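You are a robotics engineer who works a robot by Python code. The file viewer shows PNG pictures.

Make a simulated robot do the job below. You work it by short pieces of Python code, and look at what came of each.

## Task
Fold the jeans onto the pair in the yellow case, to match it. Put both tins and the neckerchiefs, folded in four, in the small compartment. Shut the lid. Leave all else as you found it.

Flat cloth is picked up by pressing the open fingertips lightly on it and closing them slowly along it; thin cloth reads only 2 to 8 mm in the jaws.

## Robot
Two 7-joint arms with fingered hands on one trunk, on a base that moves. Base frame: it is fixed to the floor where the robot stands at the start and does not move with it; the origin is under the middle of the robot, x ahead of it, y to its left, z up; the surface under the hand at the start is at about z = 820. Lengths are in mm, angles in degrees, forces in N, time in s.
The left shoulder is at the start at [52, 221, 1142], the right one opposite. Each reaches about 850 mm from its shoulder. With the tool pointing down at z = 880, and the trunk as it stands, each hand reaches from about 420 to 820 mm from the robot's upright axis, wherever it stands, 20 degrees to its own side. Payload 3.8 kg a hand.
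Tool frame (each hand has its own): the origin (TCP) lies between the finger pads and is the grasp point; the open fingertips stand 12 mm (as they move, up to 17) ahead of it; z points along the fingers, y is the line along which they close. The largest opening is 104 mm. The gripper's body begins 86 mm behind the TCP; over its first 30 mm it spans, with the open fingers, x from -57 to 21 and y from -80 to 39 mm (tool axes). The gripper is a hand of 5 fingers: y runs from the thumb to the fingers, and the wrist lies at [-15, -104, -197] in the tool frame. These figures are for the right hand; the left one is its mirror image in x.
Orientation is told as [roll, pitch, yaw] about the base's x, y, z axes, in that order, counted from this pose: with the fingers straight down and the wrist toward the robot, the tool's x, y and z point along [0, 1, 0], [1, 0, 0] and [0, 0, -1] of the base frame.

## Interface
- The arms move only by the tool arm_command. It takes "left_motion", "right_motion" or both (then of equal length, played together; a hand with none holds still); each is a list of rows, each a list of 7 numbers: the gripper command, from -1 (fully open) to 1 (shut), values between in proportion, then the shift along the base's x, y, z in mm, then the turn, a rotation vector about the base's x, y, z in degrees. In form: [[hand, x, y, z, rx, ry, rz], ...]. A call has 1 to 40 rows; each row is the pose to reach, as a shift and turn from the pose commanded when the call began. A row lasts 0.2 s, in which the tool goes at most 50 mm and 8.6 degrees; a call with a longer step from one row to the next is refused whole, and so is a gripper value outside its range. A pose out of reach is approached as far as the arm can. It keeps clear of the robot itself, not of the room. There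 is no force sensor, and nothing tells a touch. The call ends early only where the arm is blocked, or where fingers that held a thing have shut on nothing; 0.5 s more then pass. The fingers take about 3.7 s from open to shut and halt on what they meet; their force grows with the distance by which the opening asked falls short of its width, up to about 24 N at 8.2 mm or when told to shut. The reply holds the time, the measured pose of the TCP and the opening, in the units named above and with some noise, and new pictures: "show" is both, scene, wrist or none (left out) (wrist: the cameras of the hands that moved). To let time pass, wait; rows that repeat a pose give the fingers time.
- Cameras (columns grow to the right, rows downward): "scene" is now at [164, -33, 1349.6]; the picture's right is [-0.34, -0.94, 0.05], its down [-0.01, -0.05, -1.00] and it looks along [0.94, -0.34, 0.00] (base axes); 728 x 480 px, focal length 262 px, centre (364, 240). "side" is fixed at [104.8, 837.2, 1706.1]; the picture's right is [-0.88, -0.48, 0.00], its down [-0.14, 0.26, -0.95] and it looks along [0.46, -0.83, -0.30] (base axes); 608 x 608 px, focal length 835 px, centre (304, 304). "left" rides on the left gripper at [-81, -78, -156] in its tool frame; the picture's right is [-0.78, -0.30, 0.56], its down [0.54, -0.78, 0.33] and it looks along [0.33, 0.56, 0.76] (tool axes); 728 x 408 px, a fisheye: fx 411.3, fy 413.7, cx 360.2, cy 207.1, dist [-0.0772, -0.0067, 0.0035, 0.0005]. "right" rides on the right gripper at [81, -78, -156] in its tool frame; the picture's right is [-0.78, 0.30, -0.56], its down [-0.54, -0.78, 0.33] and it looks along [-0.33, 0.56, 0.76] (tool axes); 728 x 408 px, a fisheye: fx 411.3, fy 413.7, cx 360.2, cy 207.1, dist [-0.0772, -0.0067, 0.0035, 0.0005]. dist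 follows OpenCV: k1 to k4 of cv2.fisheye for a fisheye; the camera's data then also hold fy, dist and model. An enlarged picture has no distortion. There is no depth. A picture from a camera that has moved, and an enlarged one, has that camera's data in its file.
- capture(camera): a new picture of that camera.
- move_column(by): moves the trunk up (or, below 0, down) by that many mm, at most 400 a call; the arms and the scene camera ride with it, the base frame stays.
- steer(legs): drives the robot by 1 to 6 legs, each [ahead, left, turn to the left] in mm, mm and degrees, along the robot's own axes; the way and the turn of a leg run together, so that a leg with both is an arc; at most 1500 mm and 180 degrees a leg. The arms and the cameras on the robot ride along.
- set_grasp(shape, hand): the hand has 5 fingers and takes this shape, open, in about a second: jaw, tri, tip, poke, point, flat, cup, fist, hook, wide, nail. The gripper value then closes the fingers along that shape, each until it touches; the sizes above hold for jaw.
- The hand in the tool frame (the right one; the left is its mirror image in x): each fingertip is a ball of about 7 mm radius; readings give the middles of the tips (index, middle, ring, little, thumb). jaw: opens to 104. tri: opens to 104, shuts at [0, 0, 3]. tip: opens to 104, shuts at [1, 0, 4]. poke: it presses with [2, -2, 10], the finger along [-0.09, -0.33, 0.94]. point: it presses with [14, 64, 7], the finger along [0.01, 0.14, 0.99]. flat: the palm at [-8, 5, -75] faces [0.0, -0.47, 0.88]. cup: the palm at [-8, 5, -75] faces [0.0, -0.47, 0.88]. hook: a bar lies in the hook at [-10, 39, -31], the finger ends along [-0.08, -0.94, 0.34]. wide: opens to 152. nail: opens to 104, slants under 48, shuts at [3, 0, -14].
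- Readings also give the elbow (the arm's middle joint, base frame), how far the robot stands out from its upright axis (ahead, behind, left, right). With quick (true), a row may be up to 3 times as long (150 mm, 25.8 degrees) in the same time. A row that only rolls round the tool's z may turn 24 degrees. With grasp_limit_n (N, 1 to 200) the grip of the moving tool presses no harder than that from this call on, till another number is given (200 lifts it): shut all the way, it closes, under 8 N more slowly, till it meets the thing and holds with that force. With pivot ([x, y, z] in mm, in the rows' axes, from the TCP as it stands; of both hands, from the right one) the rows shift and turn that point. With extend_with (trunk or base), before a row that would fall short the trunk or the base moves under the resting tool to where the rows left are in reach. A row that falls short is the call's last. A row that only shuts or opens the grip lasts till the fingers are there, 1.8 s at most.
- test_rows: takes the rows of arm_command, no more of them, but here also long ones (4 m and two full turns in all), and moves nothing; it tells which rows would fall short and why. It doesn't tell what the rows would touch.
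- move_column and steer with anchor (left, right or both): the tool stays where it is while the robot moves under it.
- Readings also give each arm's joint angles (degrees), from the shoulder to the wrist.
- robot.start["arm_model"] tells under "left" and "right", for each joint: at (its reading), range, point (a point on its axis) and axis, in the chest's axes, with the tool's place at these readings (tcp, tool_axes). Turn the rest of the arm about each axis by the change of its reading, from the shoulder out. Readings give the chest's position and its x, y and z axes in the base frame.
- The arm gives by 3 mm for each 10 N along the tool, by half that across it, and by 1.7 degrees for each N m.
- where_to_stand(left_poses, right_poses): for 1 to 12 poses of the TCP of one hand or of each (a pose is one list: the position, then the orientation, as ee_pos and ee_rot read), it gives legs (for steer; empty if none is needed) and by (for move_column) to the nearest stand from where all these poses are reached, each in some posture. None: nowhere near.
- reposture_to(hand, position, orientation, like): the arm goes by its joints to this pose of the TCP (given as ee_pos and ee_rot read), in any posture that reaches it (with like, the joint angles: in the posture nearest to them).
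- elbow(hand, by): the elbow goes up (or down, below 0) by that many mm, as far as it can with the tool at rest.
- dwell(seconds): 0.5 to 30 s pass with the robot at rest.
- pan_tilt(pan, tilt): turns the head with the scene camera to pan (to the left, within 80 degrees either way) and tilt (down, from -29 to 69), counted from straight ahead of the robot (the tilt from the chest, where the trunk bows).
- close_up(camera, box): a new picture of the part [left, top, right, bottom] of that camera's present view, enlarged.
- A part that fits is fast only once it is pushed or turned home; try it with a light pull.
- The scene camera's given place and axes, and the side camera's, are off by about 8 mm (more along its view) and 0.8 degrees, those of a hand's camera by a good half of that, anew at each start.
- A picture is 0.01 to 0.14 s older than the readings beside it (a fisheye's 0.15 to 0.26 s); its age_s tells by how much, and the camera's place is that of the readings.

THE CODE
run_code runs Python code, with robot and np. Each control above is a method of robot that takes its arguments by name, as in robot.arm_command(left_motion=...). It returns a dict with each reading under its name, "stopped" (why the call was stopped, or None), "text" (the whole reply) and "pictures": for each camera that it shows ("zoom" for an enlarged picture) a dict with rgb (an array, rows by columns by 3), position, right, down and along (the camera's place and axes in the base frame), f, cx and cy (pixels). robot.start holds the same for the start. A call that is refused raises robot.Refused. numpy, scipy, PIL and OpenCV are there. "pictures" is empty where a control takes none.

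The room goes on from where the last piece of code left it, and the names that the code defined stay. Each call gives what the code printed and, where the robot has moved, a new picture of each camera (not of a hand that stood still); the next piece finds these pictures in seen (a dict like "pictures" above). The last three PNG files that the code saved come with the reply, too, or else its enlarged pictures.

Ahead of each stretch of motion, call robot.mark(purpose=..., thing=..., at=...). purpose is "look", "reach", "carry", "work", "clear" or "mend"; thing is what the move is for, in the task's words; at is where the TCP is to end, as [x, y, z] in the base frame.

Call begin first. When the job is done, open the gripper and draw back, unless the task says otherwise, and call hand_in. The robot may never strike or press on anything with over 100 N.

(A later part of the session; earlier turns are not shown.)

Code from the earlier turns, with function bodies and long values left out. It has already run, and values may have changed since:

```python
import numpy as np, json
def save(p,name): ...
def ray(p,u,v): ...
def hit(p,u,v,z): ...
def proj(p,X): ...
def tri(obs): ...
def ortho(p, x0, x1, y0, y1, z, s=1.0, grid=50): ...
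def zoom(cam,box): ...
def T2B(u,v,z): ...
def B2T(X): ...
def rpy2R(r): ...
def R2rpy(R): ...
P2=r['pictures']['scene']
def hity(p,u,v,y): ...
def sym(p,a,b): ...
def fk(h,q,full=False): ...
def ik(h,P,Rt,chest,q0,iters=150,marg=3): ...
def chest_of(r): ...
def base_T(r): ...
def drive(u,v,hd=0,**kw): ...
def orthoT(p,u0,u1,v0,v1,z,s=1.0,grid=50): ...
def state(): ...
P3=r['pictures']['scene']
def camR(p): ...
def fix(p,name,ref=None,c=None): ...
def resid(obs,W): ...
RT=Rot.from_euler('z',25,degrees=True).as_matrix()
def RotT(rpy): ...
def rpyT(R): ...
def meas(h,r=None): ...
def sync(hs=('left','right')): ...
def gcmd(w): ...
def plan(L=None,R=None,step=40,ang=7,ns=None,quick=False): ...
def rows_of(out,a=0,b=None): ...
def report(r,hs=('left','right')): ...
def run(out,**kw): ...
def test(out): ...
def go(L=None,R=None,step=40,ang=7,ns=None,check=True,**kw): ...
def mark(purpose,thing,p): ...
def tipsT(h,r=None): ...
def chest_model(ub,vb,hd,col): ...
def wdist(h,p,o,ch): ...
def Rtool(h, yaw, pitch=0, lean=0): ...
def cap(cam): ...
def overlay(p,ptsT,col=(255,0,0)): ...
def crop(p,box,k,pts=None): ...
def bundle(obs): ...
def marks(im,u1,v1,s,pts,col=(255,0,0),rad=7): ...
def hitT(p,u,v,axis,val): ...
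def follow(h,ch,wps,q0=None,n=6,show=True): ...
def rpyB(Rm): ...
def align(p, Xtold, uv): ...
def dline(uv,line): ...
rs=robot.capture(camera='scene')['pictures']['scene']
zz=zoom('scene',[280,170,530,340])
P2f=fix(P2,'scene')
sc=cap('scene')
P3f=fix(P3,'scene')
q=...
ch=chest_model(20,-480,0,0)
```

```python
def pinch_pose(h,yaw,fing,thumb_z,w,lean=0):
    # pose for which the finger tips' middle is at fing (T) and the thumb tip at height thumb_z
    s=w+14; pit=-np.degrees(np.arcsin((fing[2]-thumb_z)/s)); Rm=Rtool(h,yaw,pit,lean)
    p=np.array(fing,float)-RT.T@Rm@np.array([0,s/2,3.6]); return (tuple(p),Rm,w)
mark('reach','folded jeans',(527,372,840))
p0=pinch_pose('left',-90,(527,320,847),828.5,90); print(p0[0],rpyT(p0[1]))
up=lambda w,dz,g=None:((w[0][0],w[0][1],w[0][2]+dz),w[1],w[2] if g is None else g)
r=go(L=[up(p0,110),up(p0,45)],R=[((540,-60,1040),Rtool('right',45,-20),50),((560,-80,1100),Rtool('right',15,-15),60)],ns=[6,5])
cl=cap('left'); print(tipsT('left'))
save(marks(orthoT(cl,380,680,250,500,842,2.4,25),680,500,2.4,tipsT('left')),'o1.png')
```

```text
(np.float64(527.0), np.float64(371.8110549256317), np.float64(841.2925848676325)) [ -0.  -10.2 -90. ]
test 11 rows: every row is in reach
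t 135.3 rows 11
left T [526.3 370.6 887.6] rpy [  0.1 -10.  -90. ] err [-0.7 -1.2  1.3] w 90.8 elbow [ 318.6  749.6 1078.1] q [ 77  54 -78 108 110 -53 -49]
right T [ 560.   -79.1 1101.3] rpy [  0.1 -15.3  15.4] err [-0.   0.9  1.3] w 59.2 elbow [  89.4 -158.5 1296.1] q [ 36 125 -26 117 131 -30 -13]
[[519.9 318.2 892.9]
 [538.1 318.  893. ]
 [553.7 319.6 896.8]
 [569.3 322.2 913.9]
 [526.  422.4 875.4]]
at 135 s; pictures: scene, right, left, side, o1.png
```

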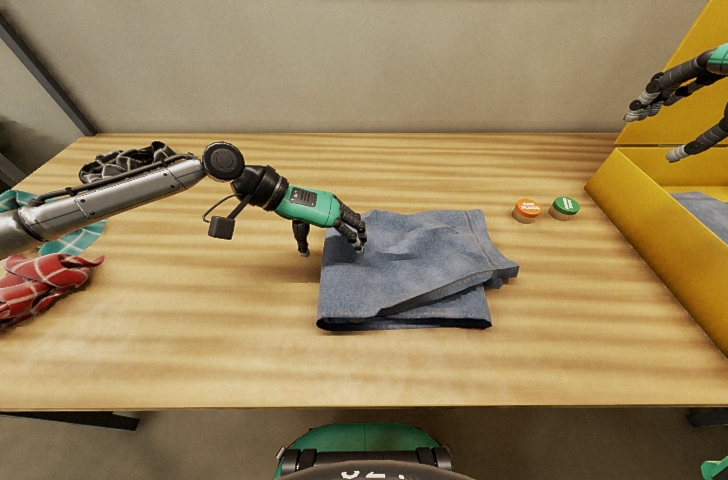

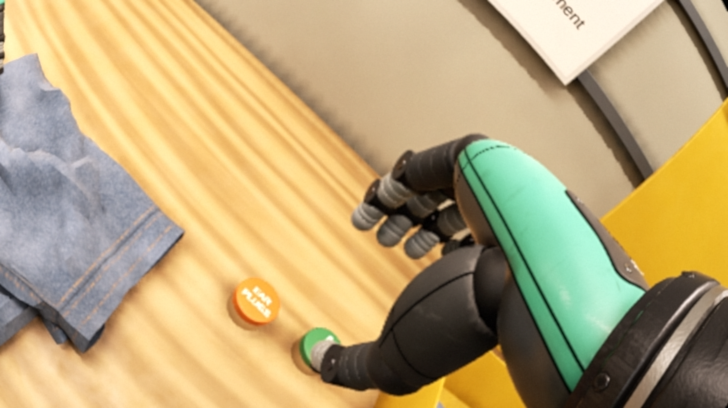

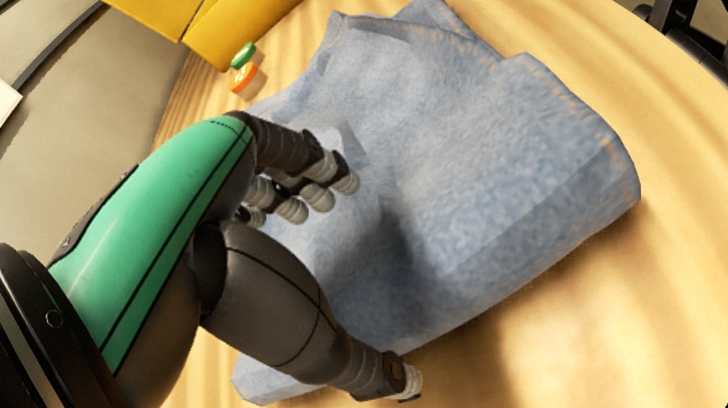

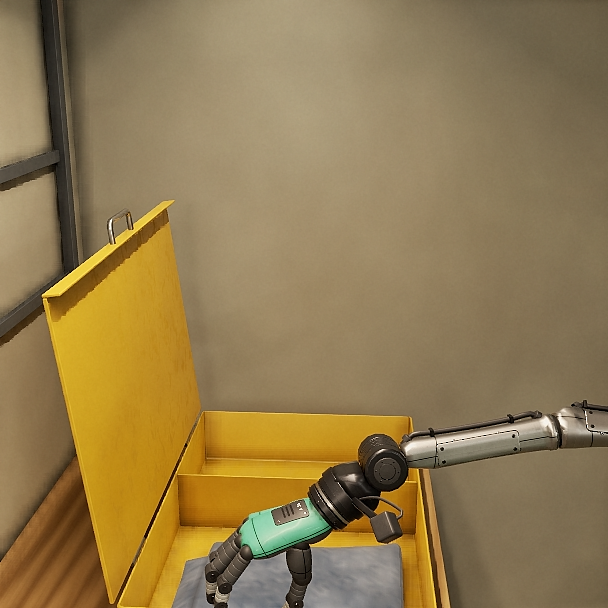

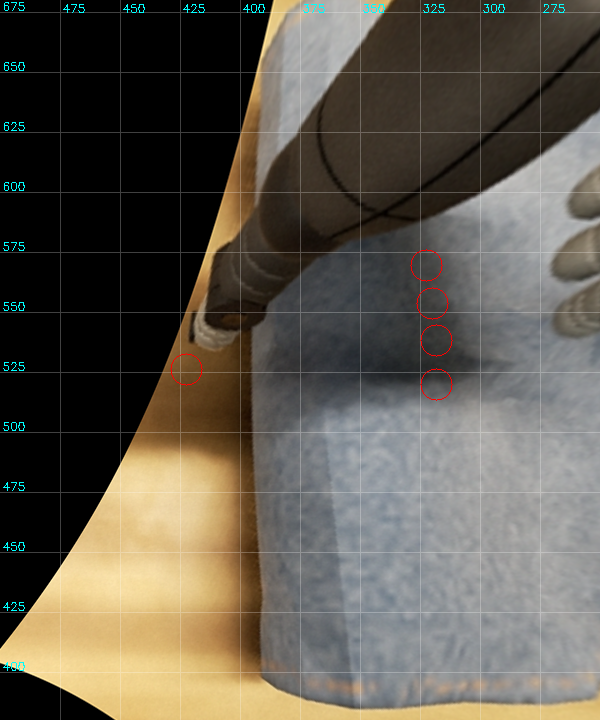

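```python
F=(527,313,850)
r=go(L=[pinch_pose('left',-90,F,828.5,90)],ns=[4])
print(tipsT('left'))
mark('carry','folded jeans',(420,-482,890))
wl=[pinch_pose('left',-90,F,828.5,w) for w in (68,46,32,22)]
r=go(L=wl,ns=[4,4,3,2],grasp_limit_n=200)
print(tipsT('left'))
z1=zoom('scene',[290,195,410,340]); save(z1,'z1.png')
```

```text
test 4 rows: every row is in reach
t 136.7 rows 4
left T [526.1 363.5 844.6] rpy [ -0.  -11.7 -89.9] err [-0.9 -1.1  1.8] w 90.8 elbow [ 316.9  743.7 1057. ] q [ 71  52 -78 105 109 -50 -54]
[[519.8 311.3 851.4]
 [537.  312.2 851.3]
 [553.6 312.9 855.3]
 [569.2 316.  872.2]
 [525.7 414.9 830.9]]
test 13 rows: every row is in reach
t 139.9 rows 13
left T [526.9 329.8 844.8] rpy [  0.3 -36.7 -89.9] err [-0.1  0.3  2.7] w 20.5 elbow [ 288.7  734.8 1000. ] q [ 52  49 -65  98 135 -46 -85]
[[520.7 316.5 852. ]
 [537.7 314.8 851.6]
 [555.  319.  852. ]
 [568.6 326.4 862.8]
 [527.  339.5 838.1]]
at 140 s; pictures: scene, left, side, z1.png
```

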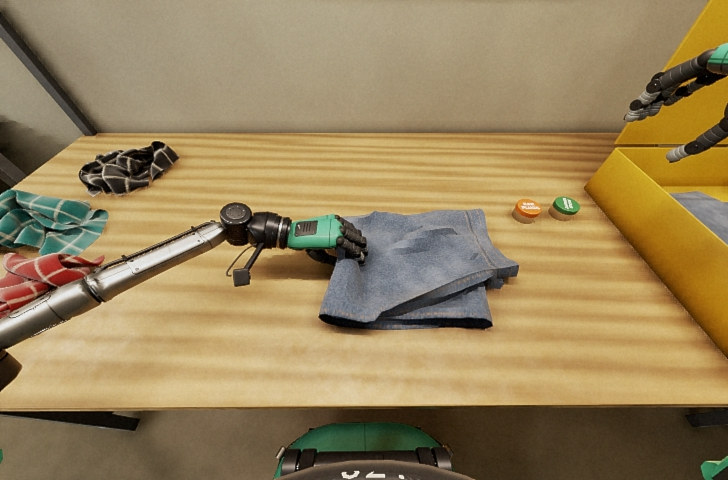

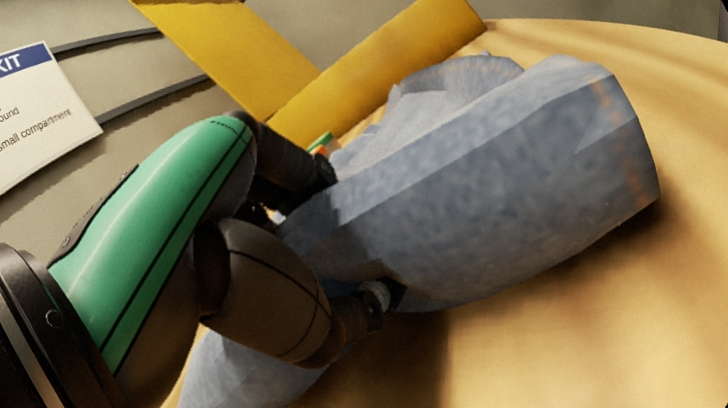

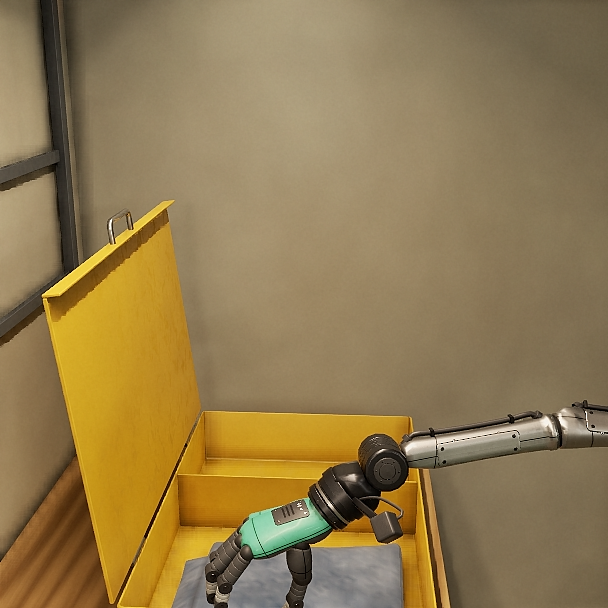

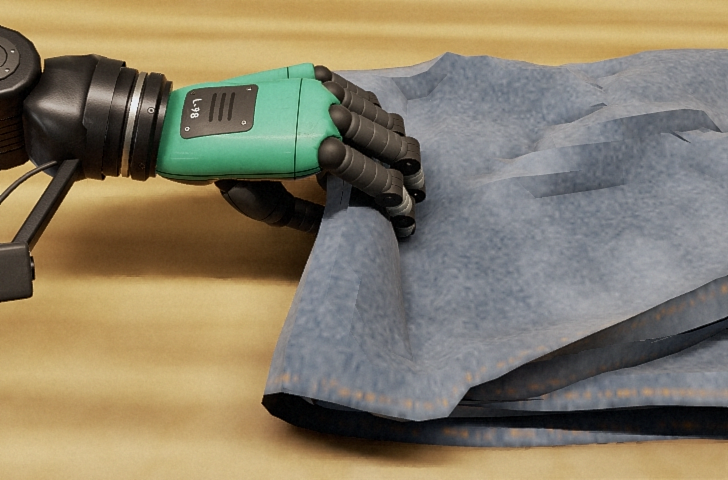

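```python
r=go(L=[((527,329,845),None,0),(None,None,0)],ns=[3,2])
r=go(L=[((527,322,880),None,0),((527,295,965),Rtool('left',-90,-30),0)],step=[12,22])
z1=zoom('scene',[280,150,540,340]); save(z1,'z1.png')
```

```text
test 5 rows: every row is in reach
t 142.3 rows 5
left T [527.  328.7 848.3] rpy [  0.4 -36.8 -90. ] err [-0.  -0.3  3.3] w 4.3 elbow [ 289.5  734.5 1000. ] q [ 52  49 -64  98 135 -46 -85]
test 8 rows: every row is in reach
t 144.7 rows 8
left T [526.9 293.5 965.8] rpy [  0.1 -30.1 -90.1] err [-0.1 -1.5  0.8] w 2.5 elbow [ 329.9  735.5 1064.3] q [ 73  49 -70 108 124 -44 -55]
at 145 s; pictures: scene, left, side, z1.png
```

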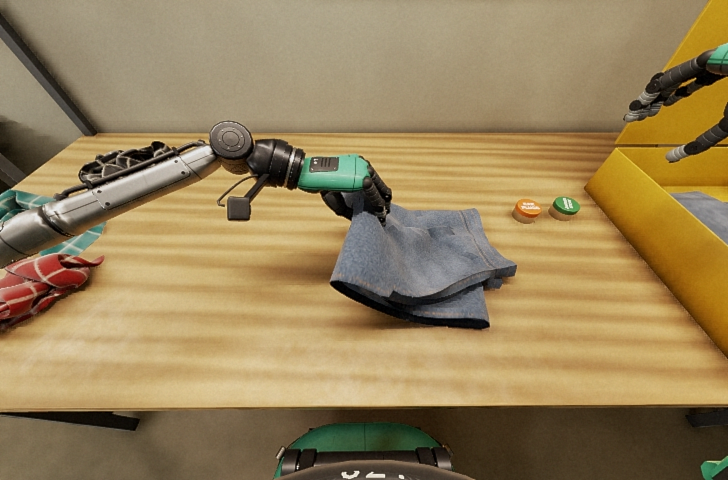

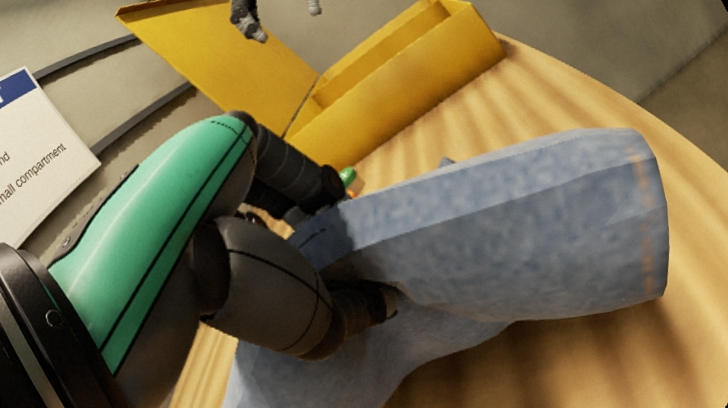

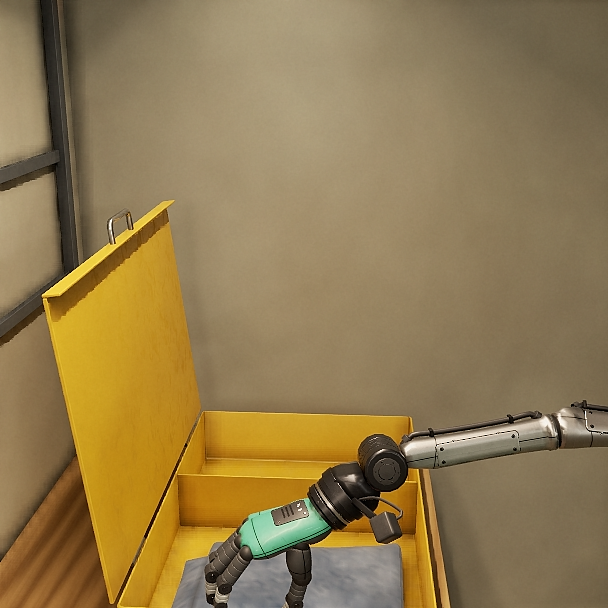

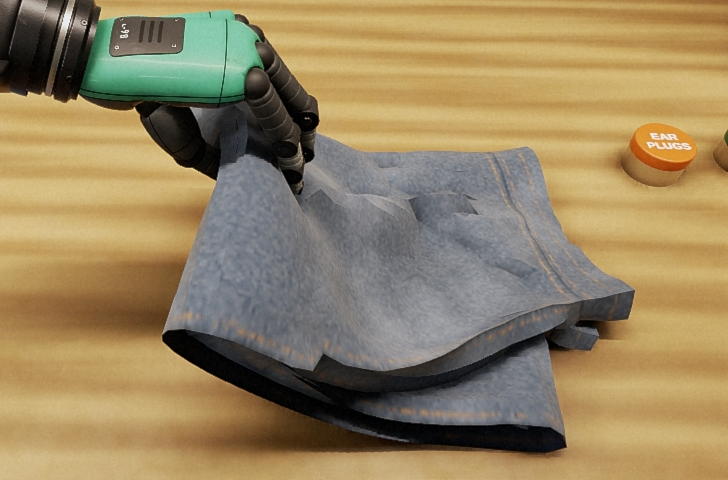

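```python
r=go(L=[((530,250,1070),Rtool('left',-90,-22),0),((540,215,1150),Rtool('left',-88,-14),0),((555,215,1225),Rtool('left',-70,-10),0)],step=24)
```

```text
test 13 rows: every row is in reach
t 148.6 rows 13
left T [ 555.   213.1 1226.2] rpy [  0.1  -9.9 -69.9] err [-0.  -1.9  1.2] w 2.2 elbow [ 388.3  615.5 1264.9] q [123  22 -77  84 113 -66  -1]
at 149 s; pictures: scene, left, side
```

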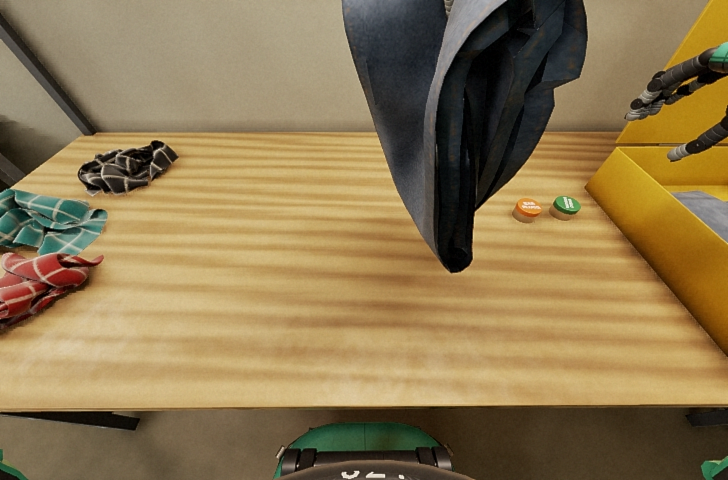

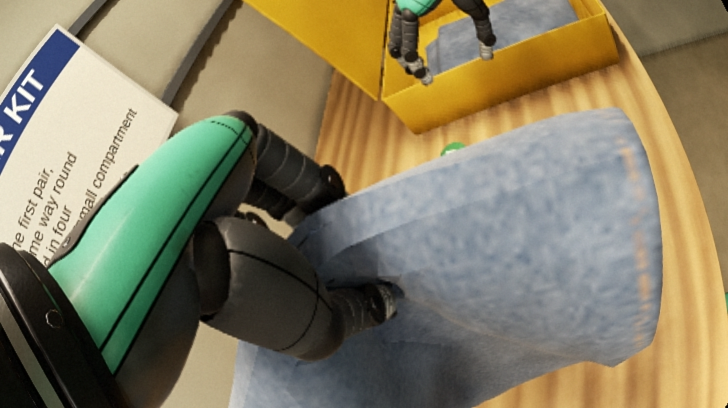

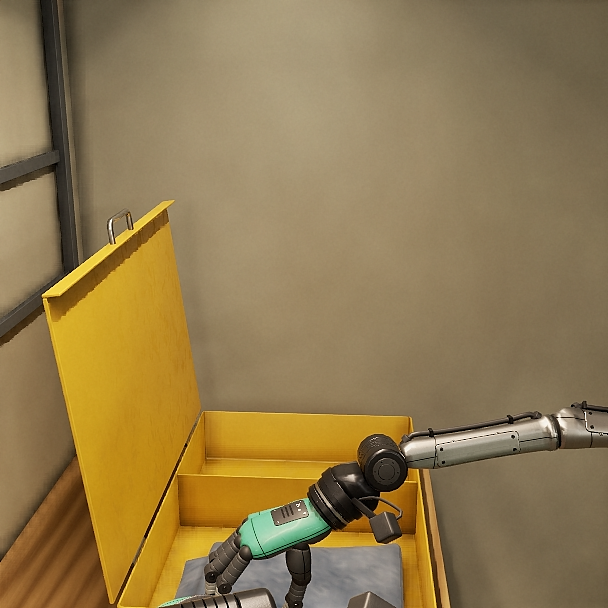

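```python
r=go(L=[((610,300,1300),Rtool('left',0,-10),0)],step=20,ang=5)
sc=cap('scene'); cr=cap('right')
```

```text
test 15 rows: every row is in reach
t 155.4 rows 15
left T [ 610.3  298.6 1300.9] rpy [  0.1 -10.    0.1] err [ 0.3 -1.4  0.9] w 1.2 elbow [ 328.9  584.9 1357.9] q [147  16 -95  78  92 -86  61]
at 156 s; pictures: scene, left, side
```

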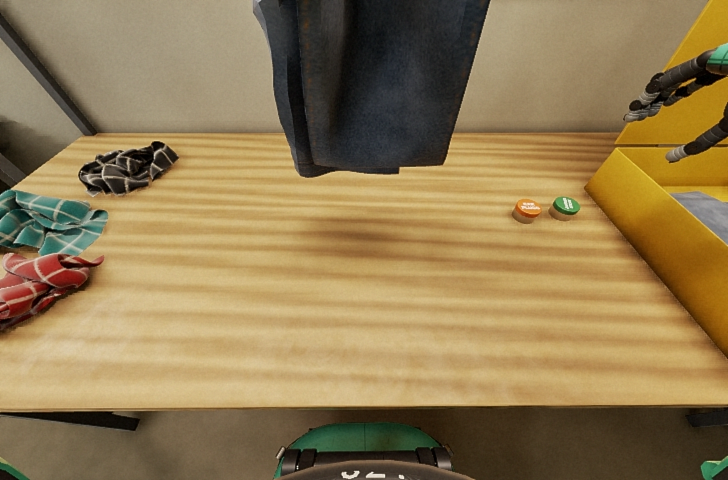

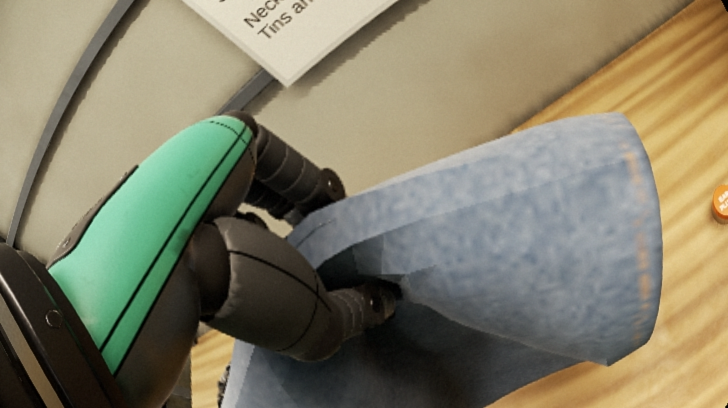

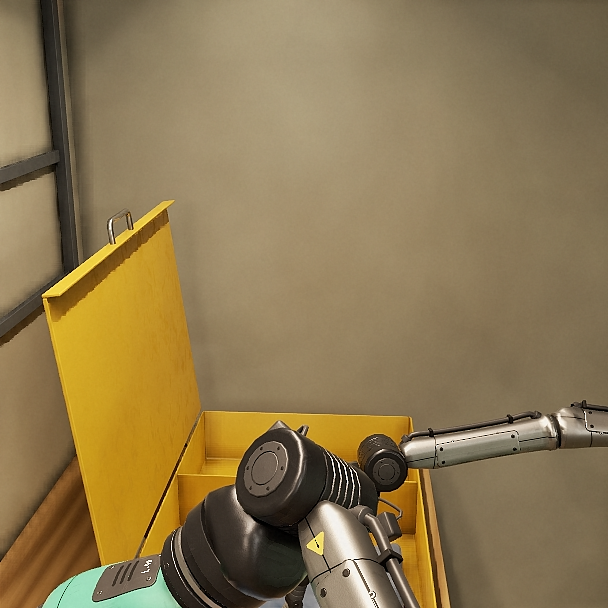

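```python
r=drive(62,-470,0); sync(); report(r)
sc=cap('scene')
```

```text
base T [  73.  -468.     0.8] stopped None
left T [ 593.1 -475.8 1300.7] rpy [  0.2 -10.    0.5] err [0. 0. 0.] w 1.2 elbow [ 309.8 -189.7 1357.9] q [147  16 -95  78  92 -86  61]
right T [ 546.  -853.6 1100.3] rpy [  0.2 -15.2  15.7] err [0. 0. 0.] w 59.2 elbow [  76.2 -934.8 1295.9] q [ 36 125 -26 117 131 -30 -13]
at 163 s; pictures: scene, right, left, side
```

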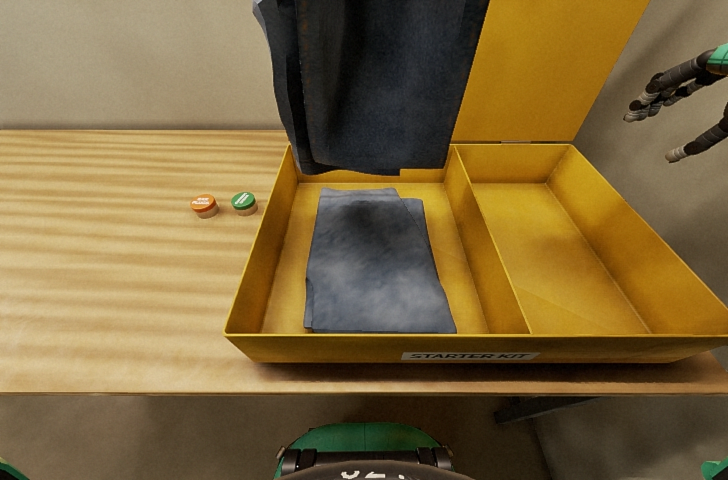

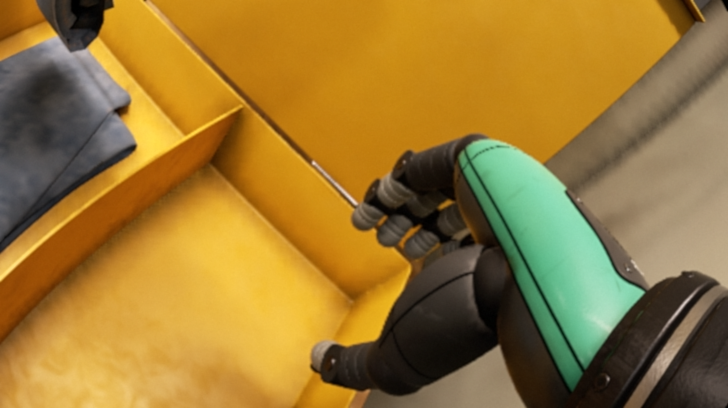

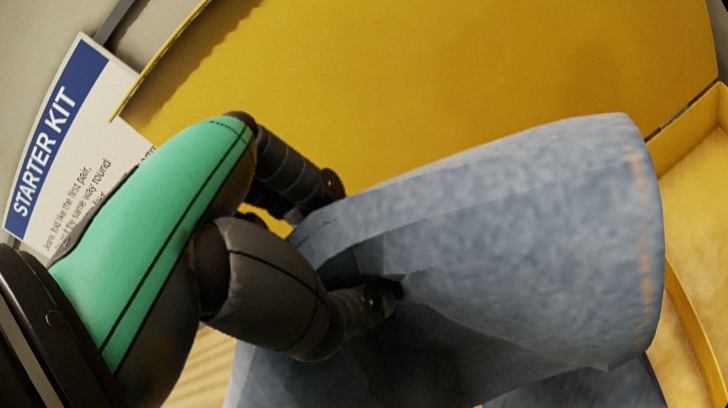

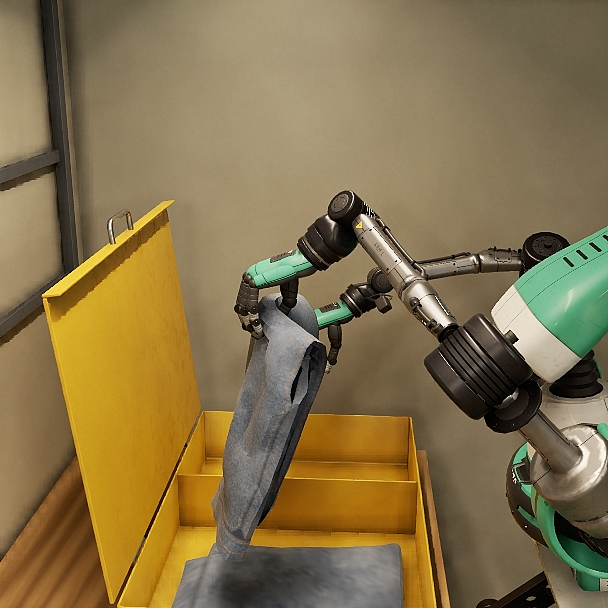

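```python
rd=robot.capture(camera='side')['pictures']['side']; rs=robot.capture(camera='scene')['pictures']['scene']
zs=fix(zoom('side',[170,420,330,580]),'side',rd); save(zs,'z1.png')
zq=fix(zoom('scene',[270,90,470,200]),'scene',rs); save(np.clip(zq['rgb']*1.8,0,255),'z2.png')
cr=cap('right'); sc=fix(rs,'scene'); sd2=fix(rd,'side')
print(B2T(tri([(sc,303,176),(sd2,228,557)])[0]),tri([(sc,303,176),(sd2,228,557)])[1])
print(B2T(tri([(sc,444,164),(cr,75,50)])[0]),tri([(sc,444,164),(cr,75,50)])[1])
print([B2T(hit(sc,u,v,846)).round() for u,v in [(322,189),(397,189),(456,333),(313,332)]])
```

```text
[ 630.4 -351.2  976.7] [8.3, 8.3]
[ 576.1 -594.8 1029.3] [1.4, 1.4]
[array([ 740., -357.,  846.]), array([ 741., -549.,  846.]), array([ 371., -618.,  846.]), array([ 371., -381.,  846.])]
at 166 s; pictures: z1.png, z2.png
```

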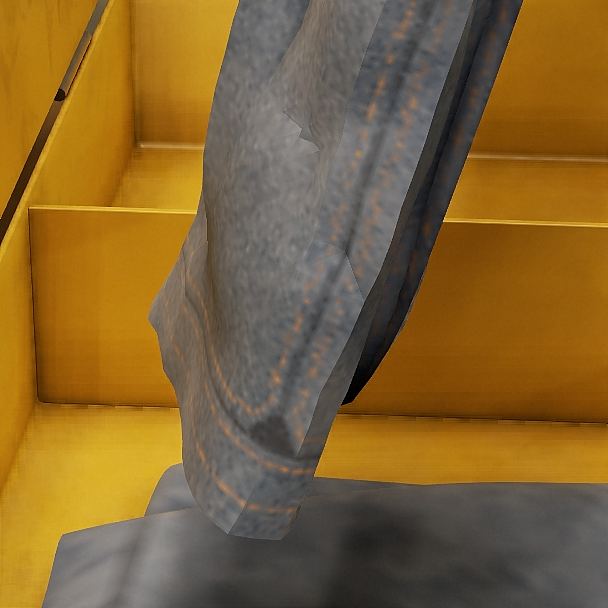

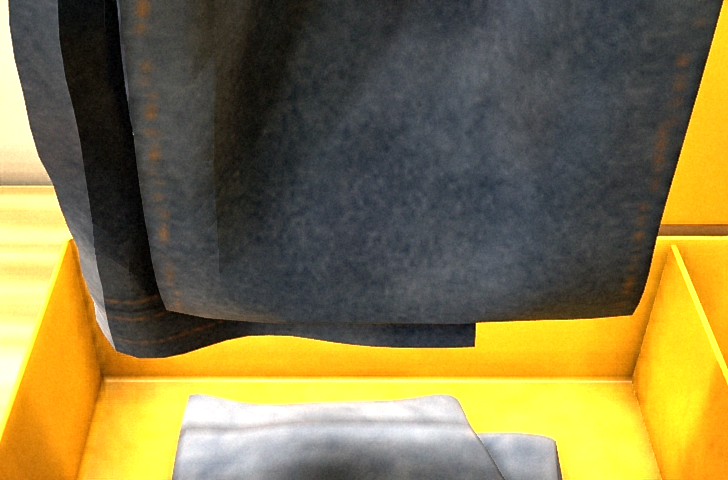

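```python
Rc=Rtool('left',0,-10)
r=go(L=[((680,-480,1240),Rc,0),((720,-480,1182),Rc,0),((714,-480,1150),Rc,0),((700,-480,1120),Rc,0)],step=[22,16,11,11])
zs=zoom('side',[130,440,330,608]); save(zs,'z1.png')
zq=zoom('scene',[280,110,480,260]); save(np.clip(zq['rgb']*1.5,0,255),'z2.png')
```

```text
test 17 rows: every row is in reach
t 170.7 rows 17
left T [ 699.7 -479.  1120.4] rpy [ 0.1 -9.8 -0.1] err [-0.3  1.   0.4] w 1.2 elbow [ 369.6 -196.4 1286. ] q [ 129   14 -106   78   78  -67   68]
at 171 s; pictures: scene, left, side, z1.png, z2.png
```

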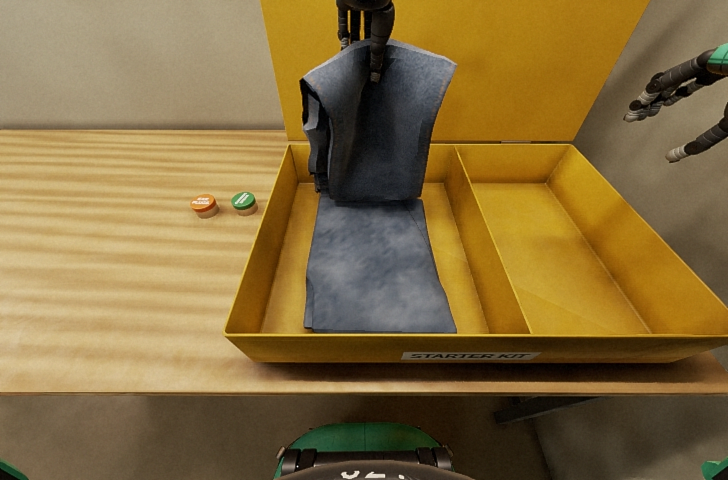

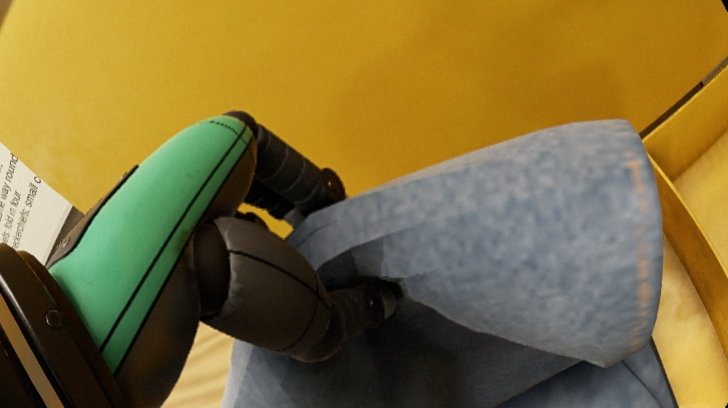

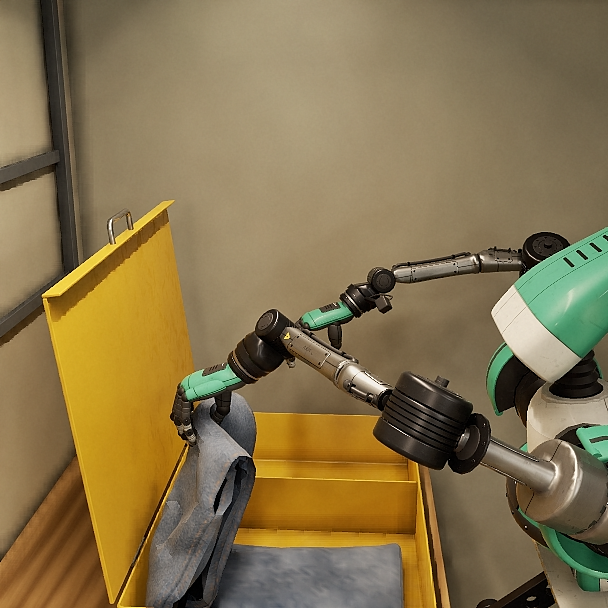

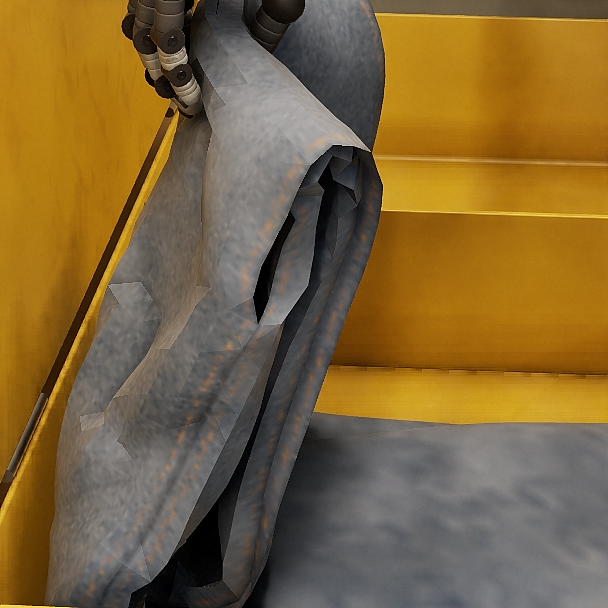

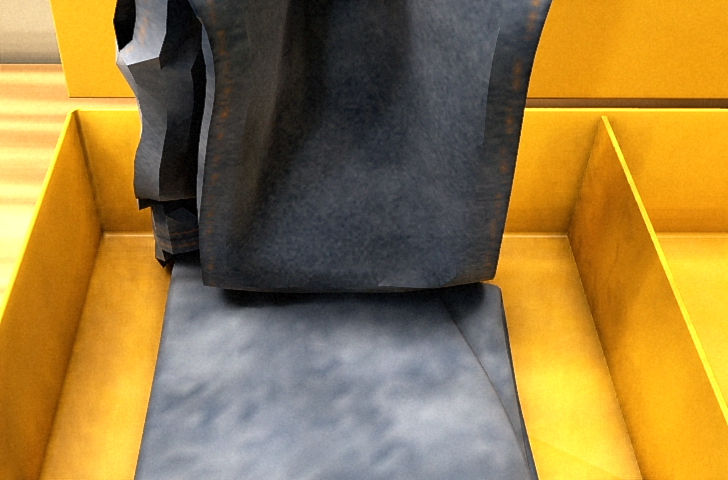

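```python
r=go(L=[((625,-480,1098),Rc,0),((545,-480,1058),Rc,0),((482,-480,1002),Rtool('left',0,-9),0),((447,-480,945),Rtool('left',0,-8),0)],step=22)
zs=zoom('side',[130,440,430,608]); save(zs,'z1.png')
```

```text
test 17 rows: every row is in reach
t 174.8 rows 17
left T [ 447.  -479.4  946.2] rpy [-0.2 -8.  -0.1] err [-0.   0.6  1.2] w 1.6 elbow [ 367.3 -177.8 1282.9] q [ 130   18 -114  135   60  -80  122]
at 175 s; pictures: scene, left, side, z1.png
```

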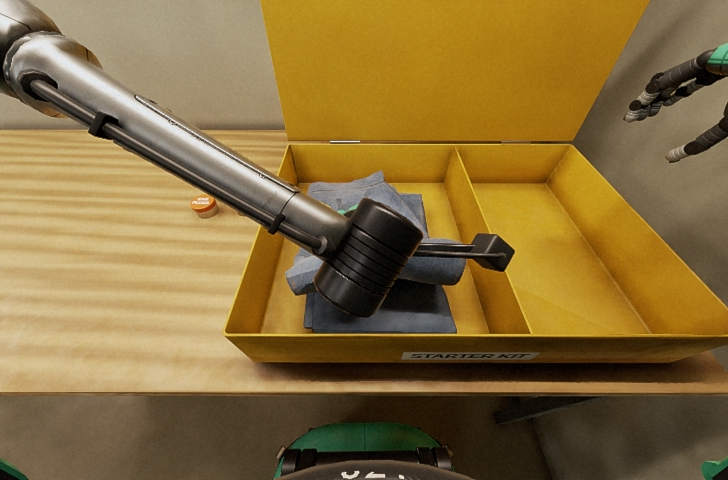

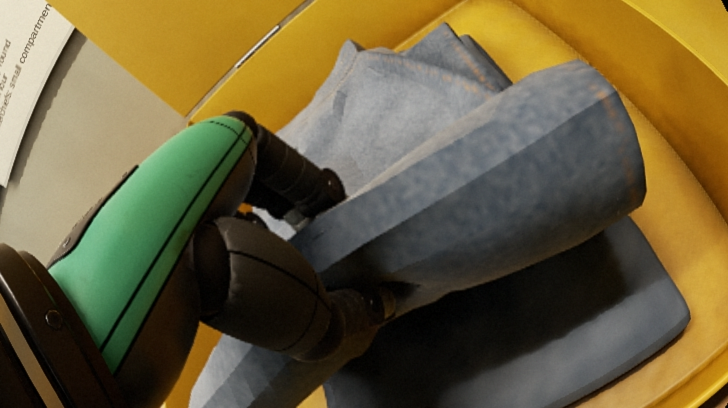

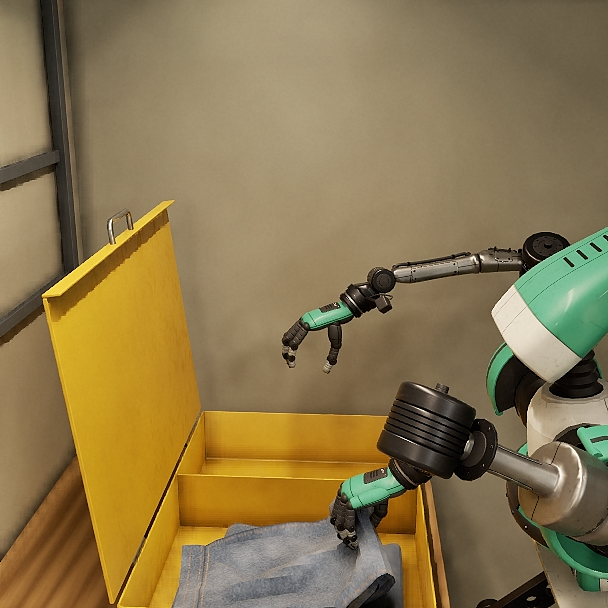

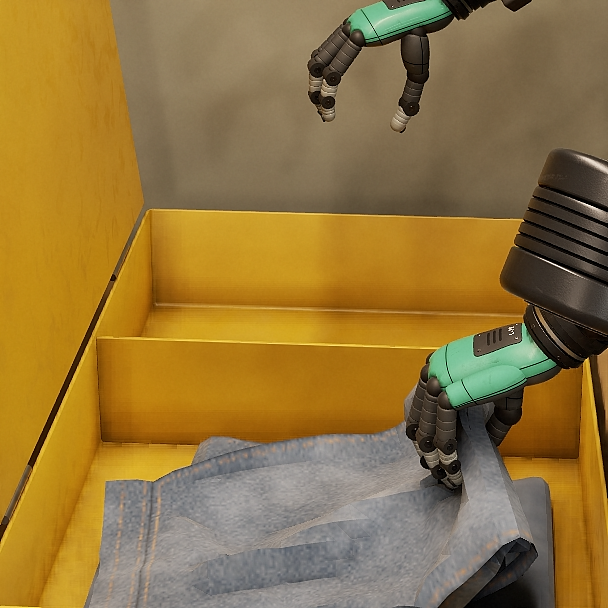

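```python
r=go(L=[((432,-481,915),None,0),((428,-481,897),None,0)],step=12)
mark('clear','folded jeans',(470,-400,1080))
r=go(L=[((411,-481,903),Rtool('left',0,0),82),((408,-481,945),None,86)],ns=[14,4])
r=go(L=[((430,-470,1000),Rtool('left',-8,0),86),((520,-230,1060),Rtool('left',-35,-10),86)],step=[30,45])
rs=robot.capture(camera='scene')['pictures']['scene']
zz=fix(zoom('scene',[250,150,500,350]),'scene',rs); save(zz,'z1.png'); save(orthoT(zz,320,800,-700,-270,868,1.6),'o1.png')
zs=zoom('side',[130,440,430,608]); save(zs,'z2.png')
```

```text
test 5 rows: every row is in reach
t 176.2 rows 5
left T [ 427.6 -480.2  898.3] rpy [-0.2 -8.  -0. ] err [-0.4  0.8  1.3] w 1.6 elbow [ 383.7 -204.3 1261. ] q [ 125   13 -119  136   53  -81  130]
test 18 rows: every row is in reach
t 180.8 rows 18
left T [ 407.5 -480.5  946. ] rpy [-0.2 -0.2 -0.2] err [-0.5  0.5  1. ] w 84.6 elbow [ 366.3 -172.8 1282.1] q [ 129   19 -110  137   69  -79  120]
test 11 rows: every row is in reach
t 183.6 rows 11
left T [ 519.9 -229.4 1060.1] rpy [ -0.1 -10.1 -35.2] err [-0.1  0.6  0.1] w 84.6 elbow [ 152.7   45.9 1161.1] q [ 133   87 -108  127   97  -55    6]
at 184 s; pictures: scene, left, side, z1.png, o1.png, z2.png
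```

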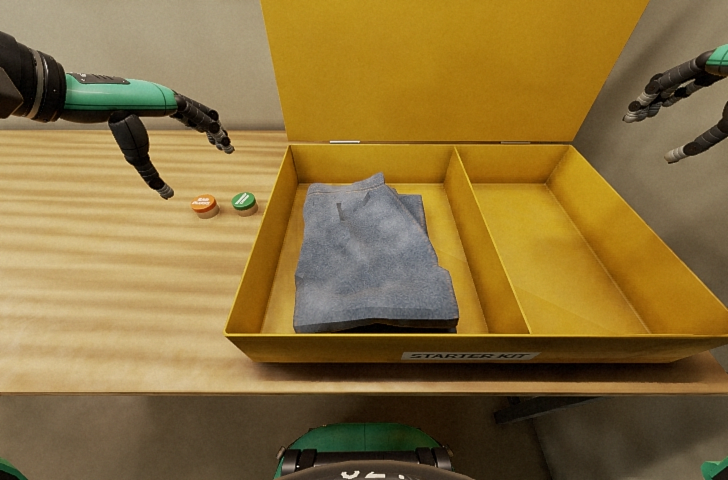

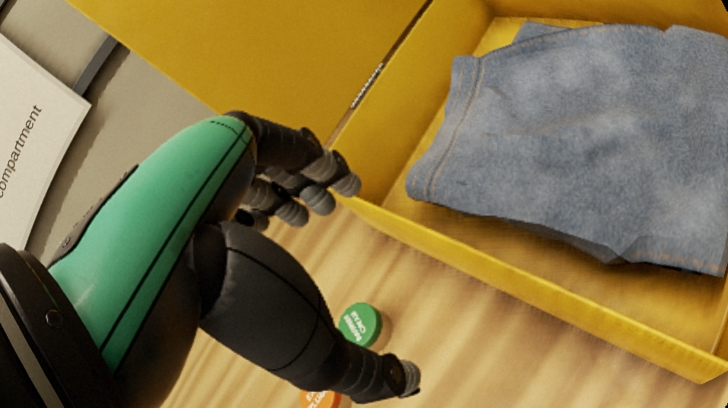

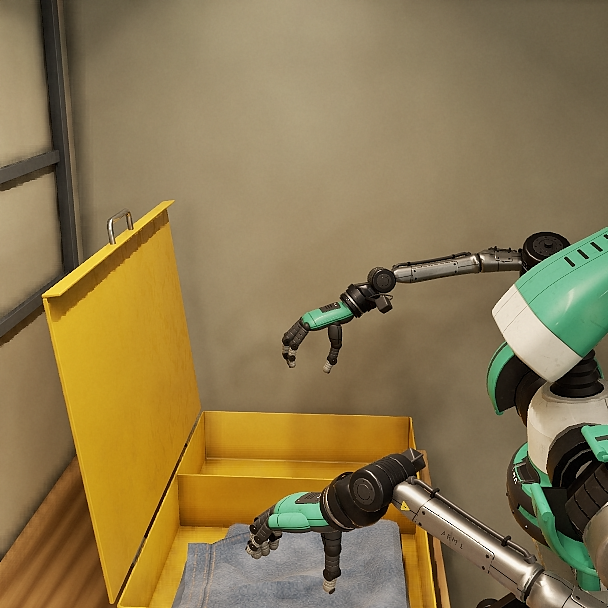

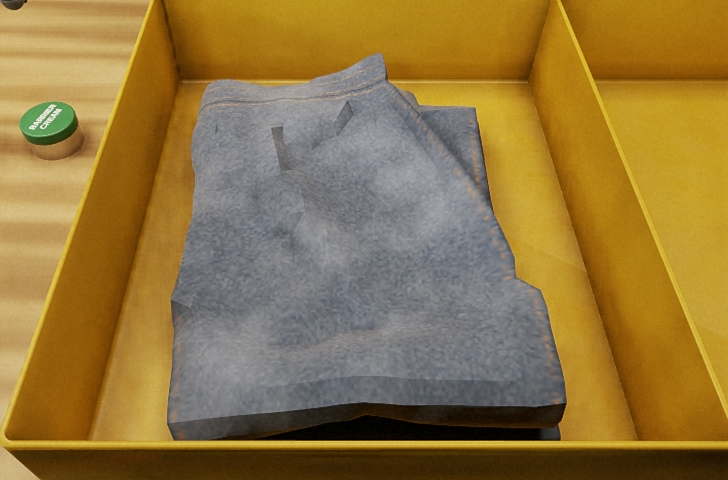

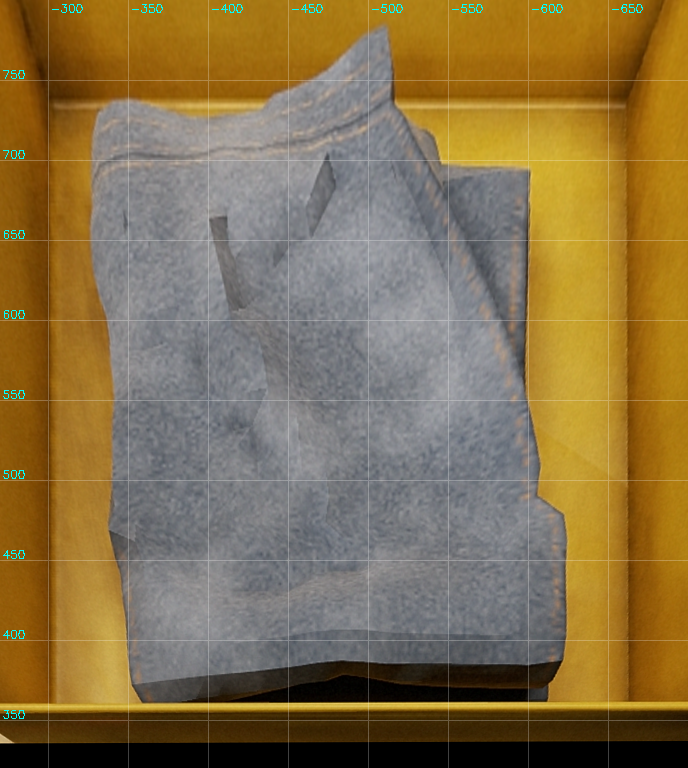

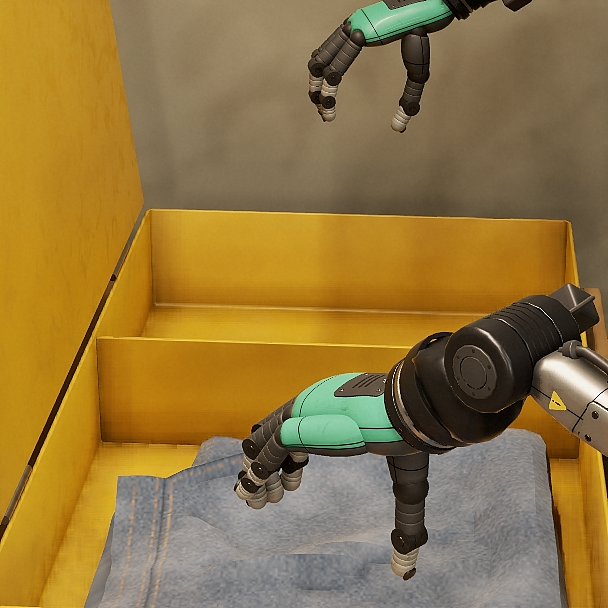

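```python
rd=robot.capture(camera='side')['pictures']['side']; zs=fix(zs,'side',rd); rl=robot.capture(camera='left')['pictures']['left']; cl=fix(rl,'left')
for nme,o in {'noseR':[(zz,565,403),(zs,545,440)],'B':[(zz,382,55),(zs,118,476),(cl,455,56)],'kneeR':[(zz,478,107),(zs,205,438),(cl,525,22)],'C':[(zz,208,81),(cl,407,182)],'crotch':[(zz,172,300),(cl,624,256)],'notch':[(zz,515,277),(cl,667,31)]}.items():
    X,e=tri(o); print(nme,B2T(X),e)
z3=zoom('left',[400,0,728,290]); save(z3,'z3.png')
z4=zoom('scene',[285,285,470,345]); save(z4,'z4.png')
```

```text
noseR [ 372.8 -609.7  891.3] [4.2, 4.2]
B [ 730.1 -508.3  903.3] [0.4, 0.5, 0.2]
kneeR [ 669.8 -597.9  886.4] [1.6, 0.7, 1.9]
C [ 711.6 -335.5  883.6] [1.9, 1.9]
crotch [ 458.  -341.4  879.5] [3.1, 3.1]
notch [ 463.4 -591.7  902.7] [2.8, 2.8]
at 184 s; pictures: z3.png, z4.png
```

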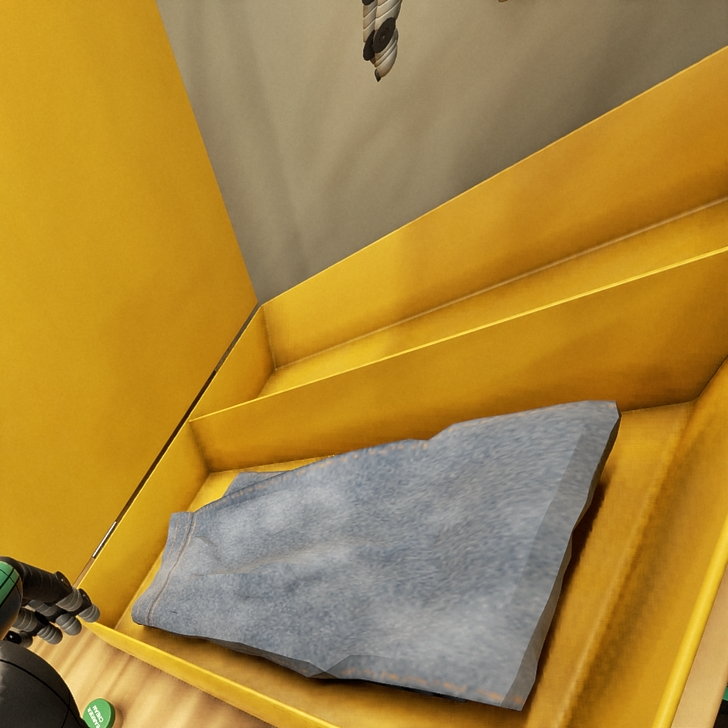

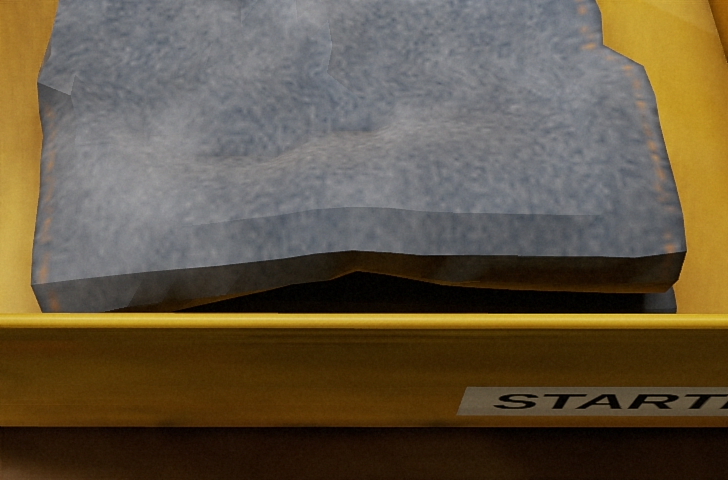

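```python
ch=chest_model(95,-275,0,0)
follow('right',ch,[((560,-400,1050),Rtool('right',25,-10)),((680,-78,900),Rtool('right',35,0)),((680,-78,845),Rtool('right',35,0)),((600,-400,1020),Rtool('right',20,-10)),((410,-850,1000),Rtool('right',-10,0)),((410,-850,850),Rtool('right',-10,0)),((410,-770,850),Rtool('right',-10,0))])
zt=fix(zoom('scene',[180,180,270,230]),'scene',rs); save(zt,'z1.png')
mark('reach','ear plug tin',(680,-78,845))
r=drive(95,-275,0); sync(); report(r)
```

```text
(560, -400, 1050) e0 [ -2 144  20 132  90 -19  57] elbow [ 217. -660. 1376.]
   (680, -78, 900) e198 [-63 144  66 112  62 -32  60] elbow [ 390. -646. 1211.]
   (680, -78, 845) e216 [-63 144  61 115  49 -31  73] elbow [ 390. -647. 1209.]
   (600, -400, 1020) e0 [-50 120  66 126  67 -52  57] elbow [ 296. -736. 1221.]
   (410, -850, 1000) e0 [-42  53  80 114  79 -83  -4] elbow [  33. -747. 1040.]
   (410, -850, 850) e0 [-43  44  60 112  70 -62 -10] elbow [   5. -716. 1009.]
   (410, -770, 850) e0 [-45  39  56 128  61 -63   3] elbow [ -15. -698. 1004.]
base T [  90.8 -275.5   -0.4] stopped None
left T [ 545.9  -44.  1060.2] rpy [  0.  -10.  -36.1] err [0. 0. 0.] w 84.6 elbow [ 183.1  236.7 1161.1] q [ 133   87 -108  127   97  -55    6]
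right T [ 562.2 -667.1 1101. ] rpy [  0.2 -15.3  14.8] err [0. 0. 0.] w 59.2 elbow [  91.1 -741.9 1296.1] q [ 36 125 -26 117 131 -30 -13]
at 186 s; pictures: scene, right, left, side, z1.png
```

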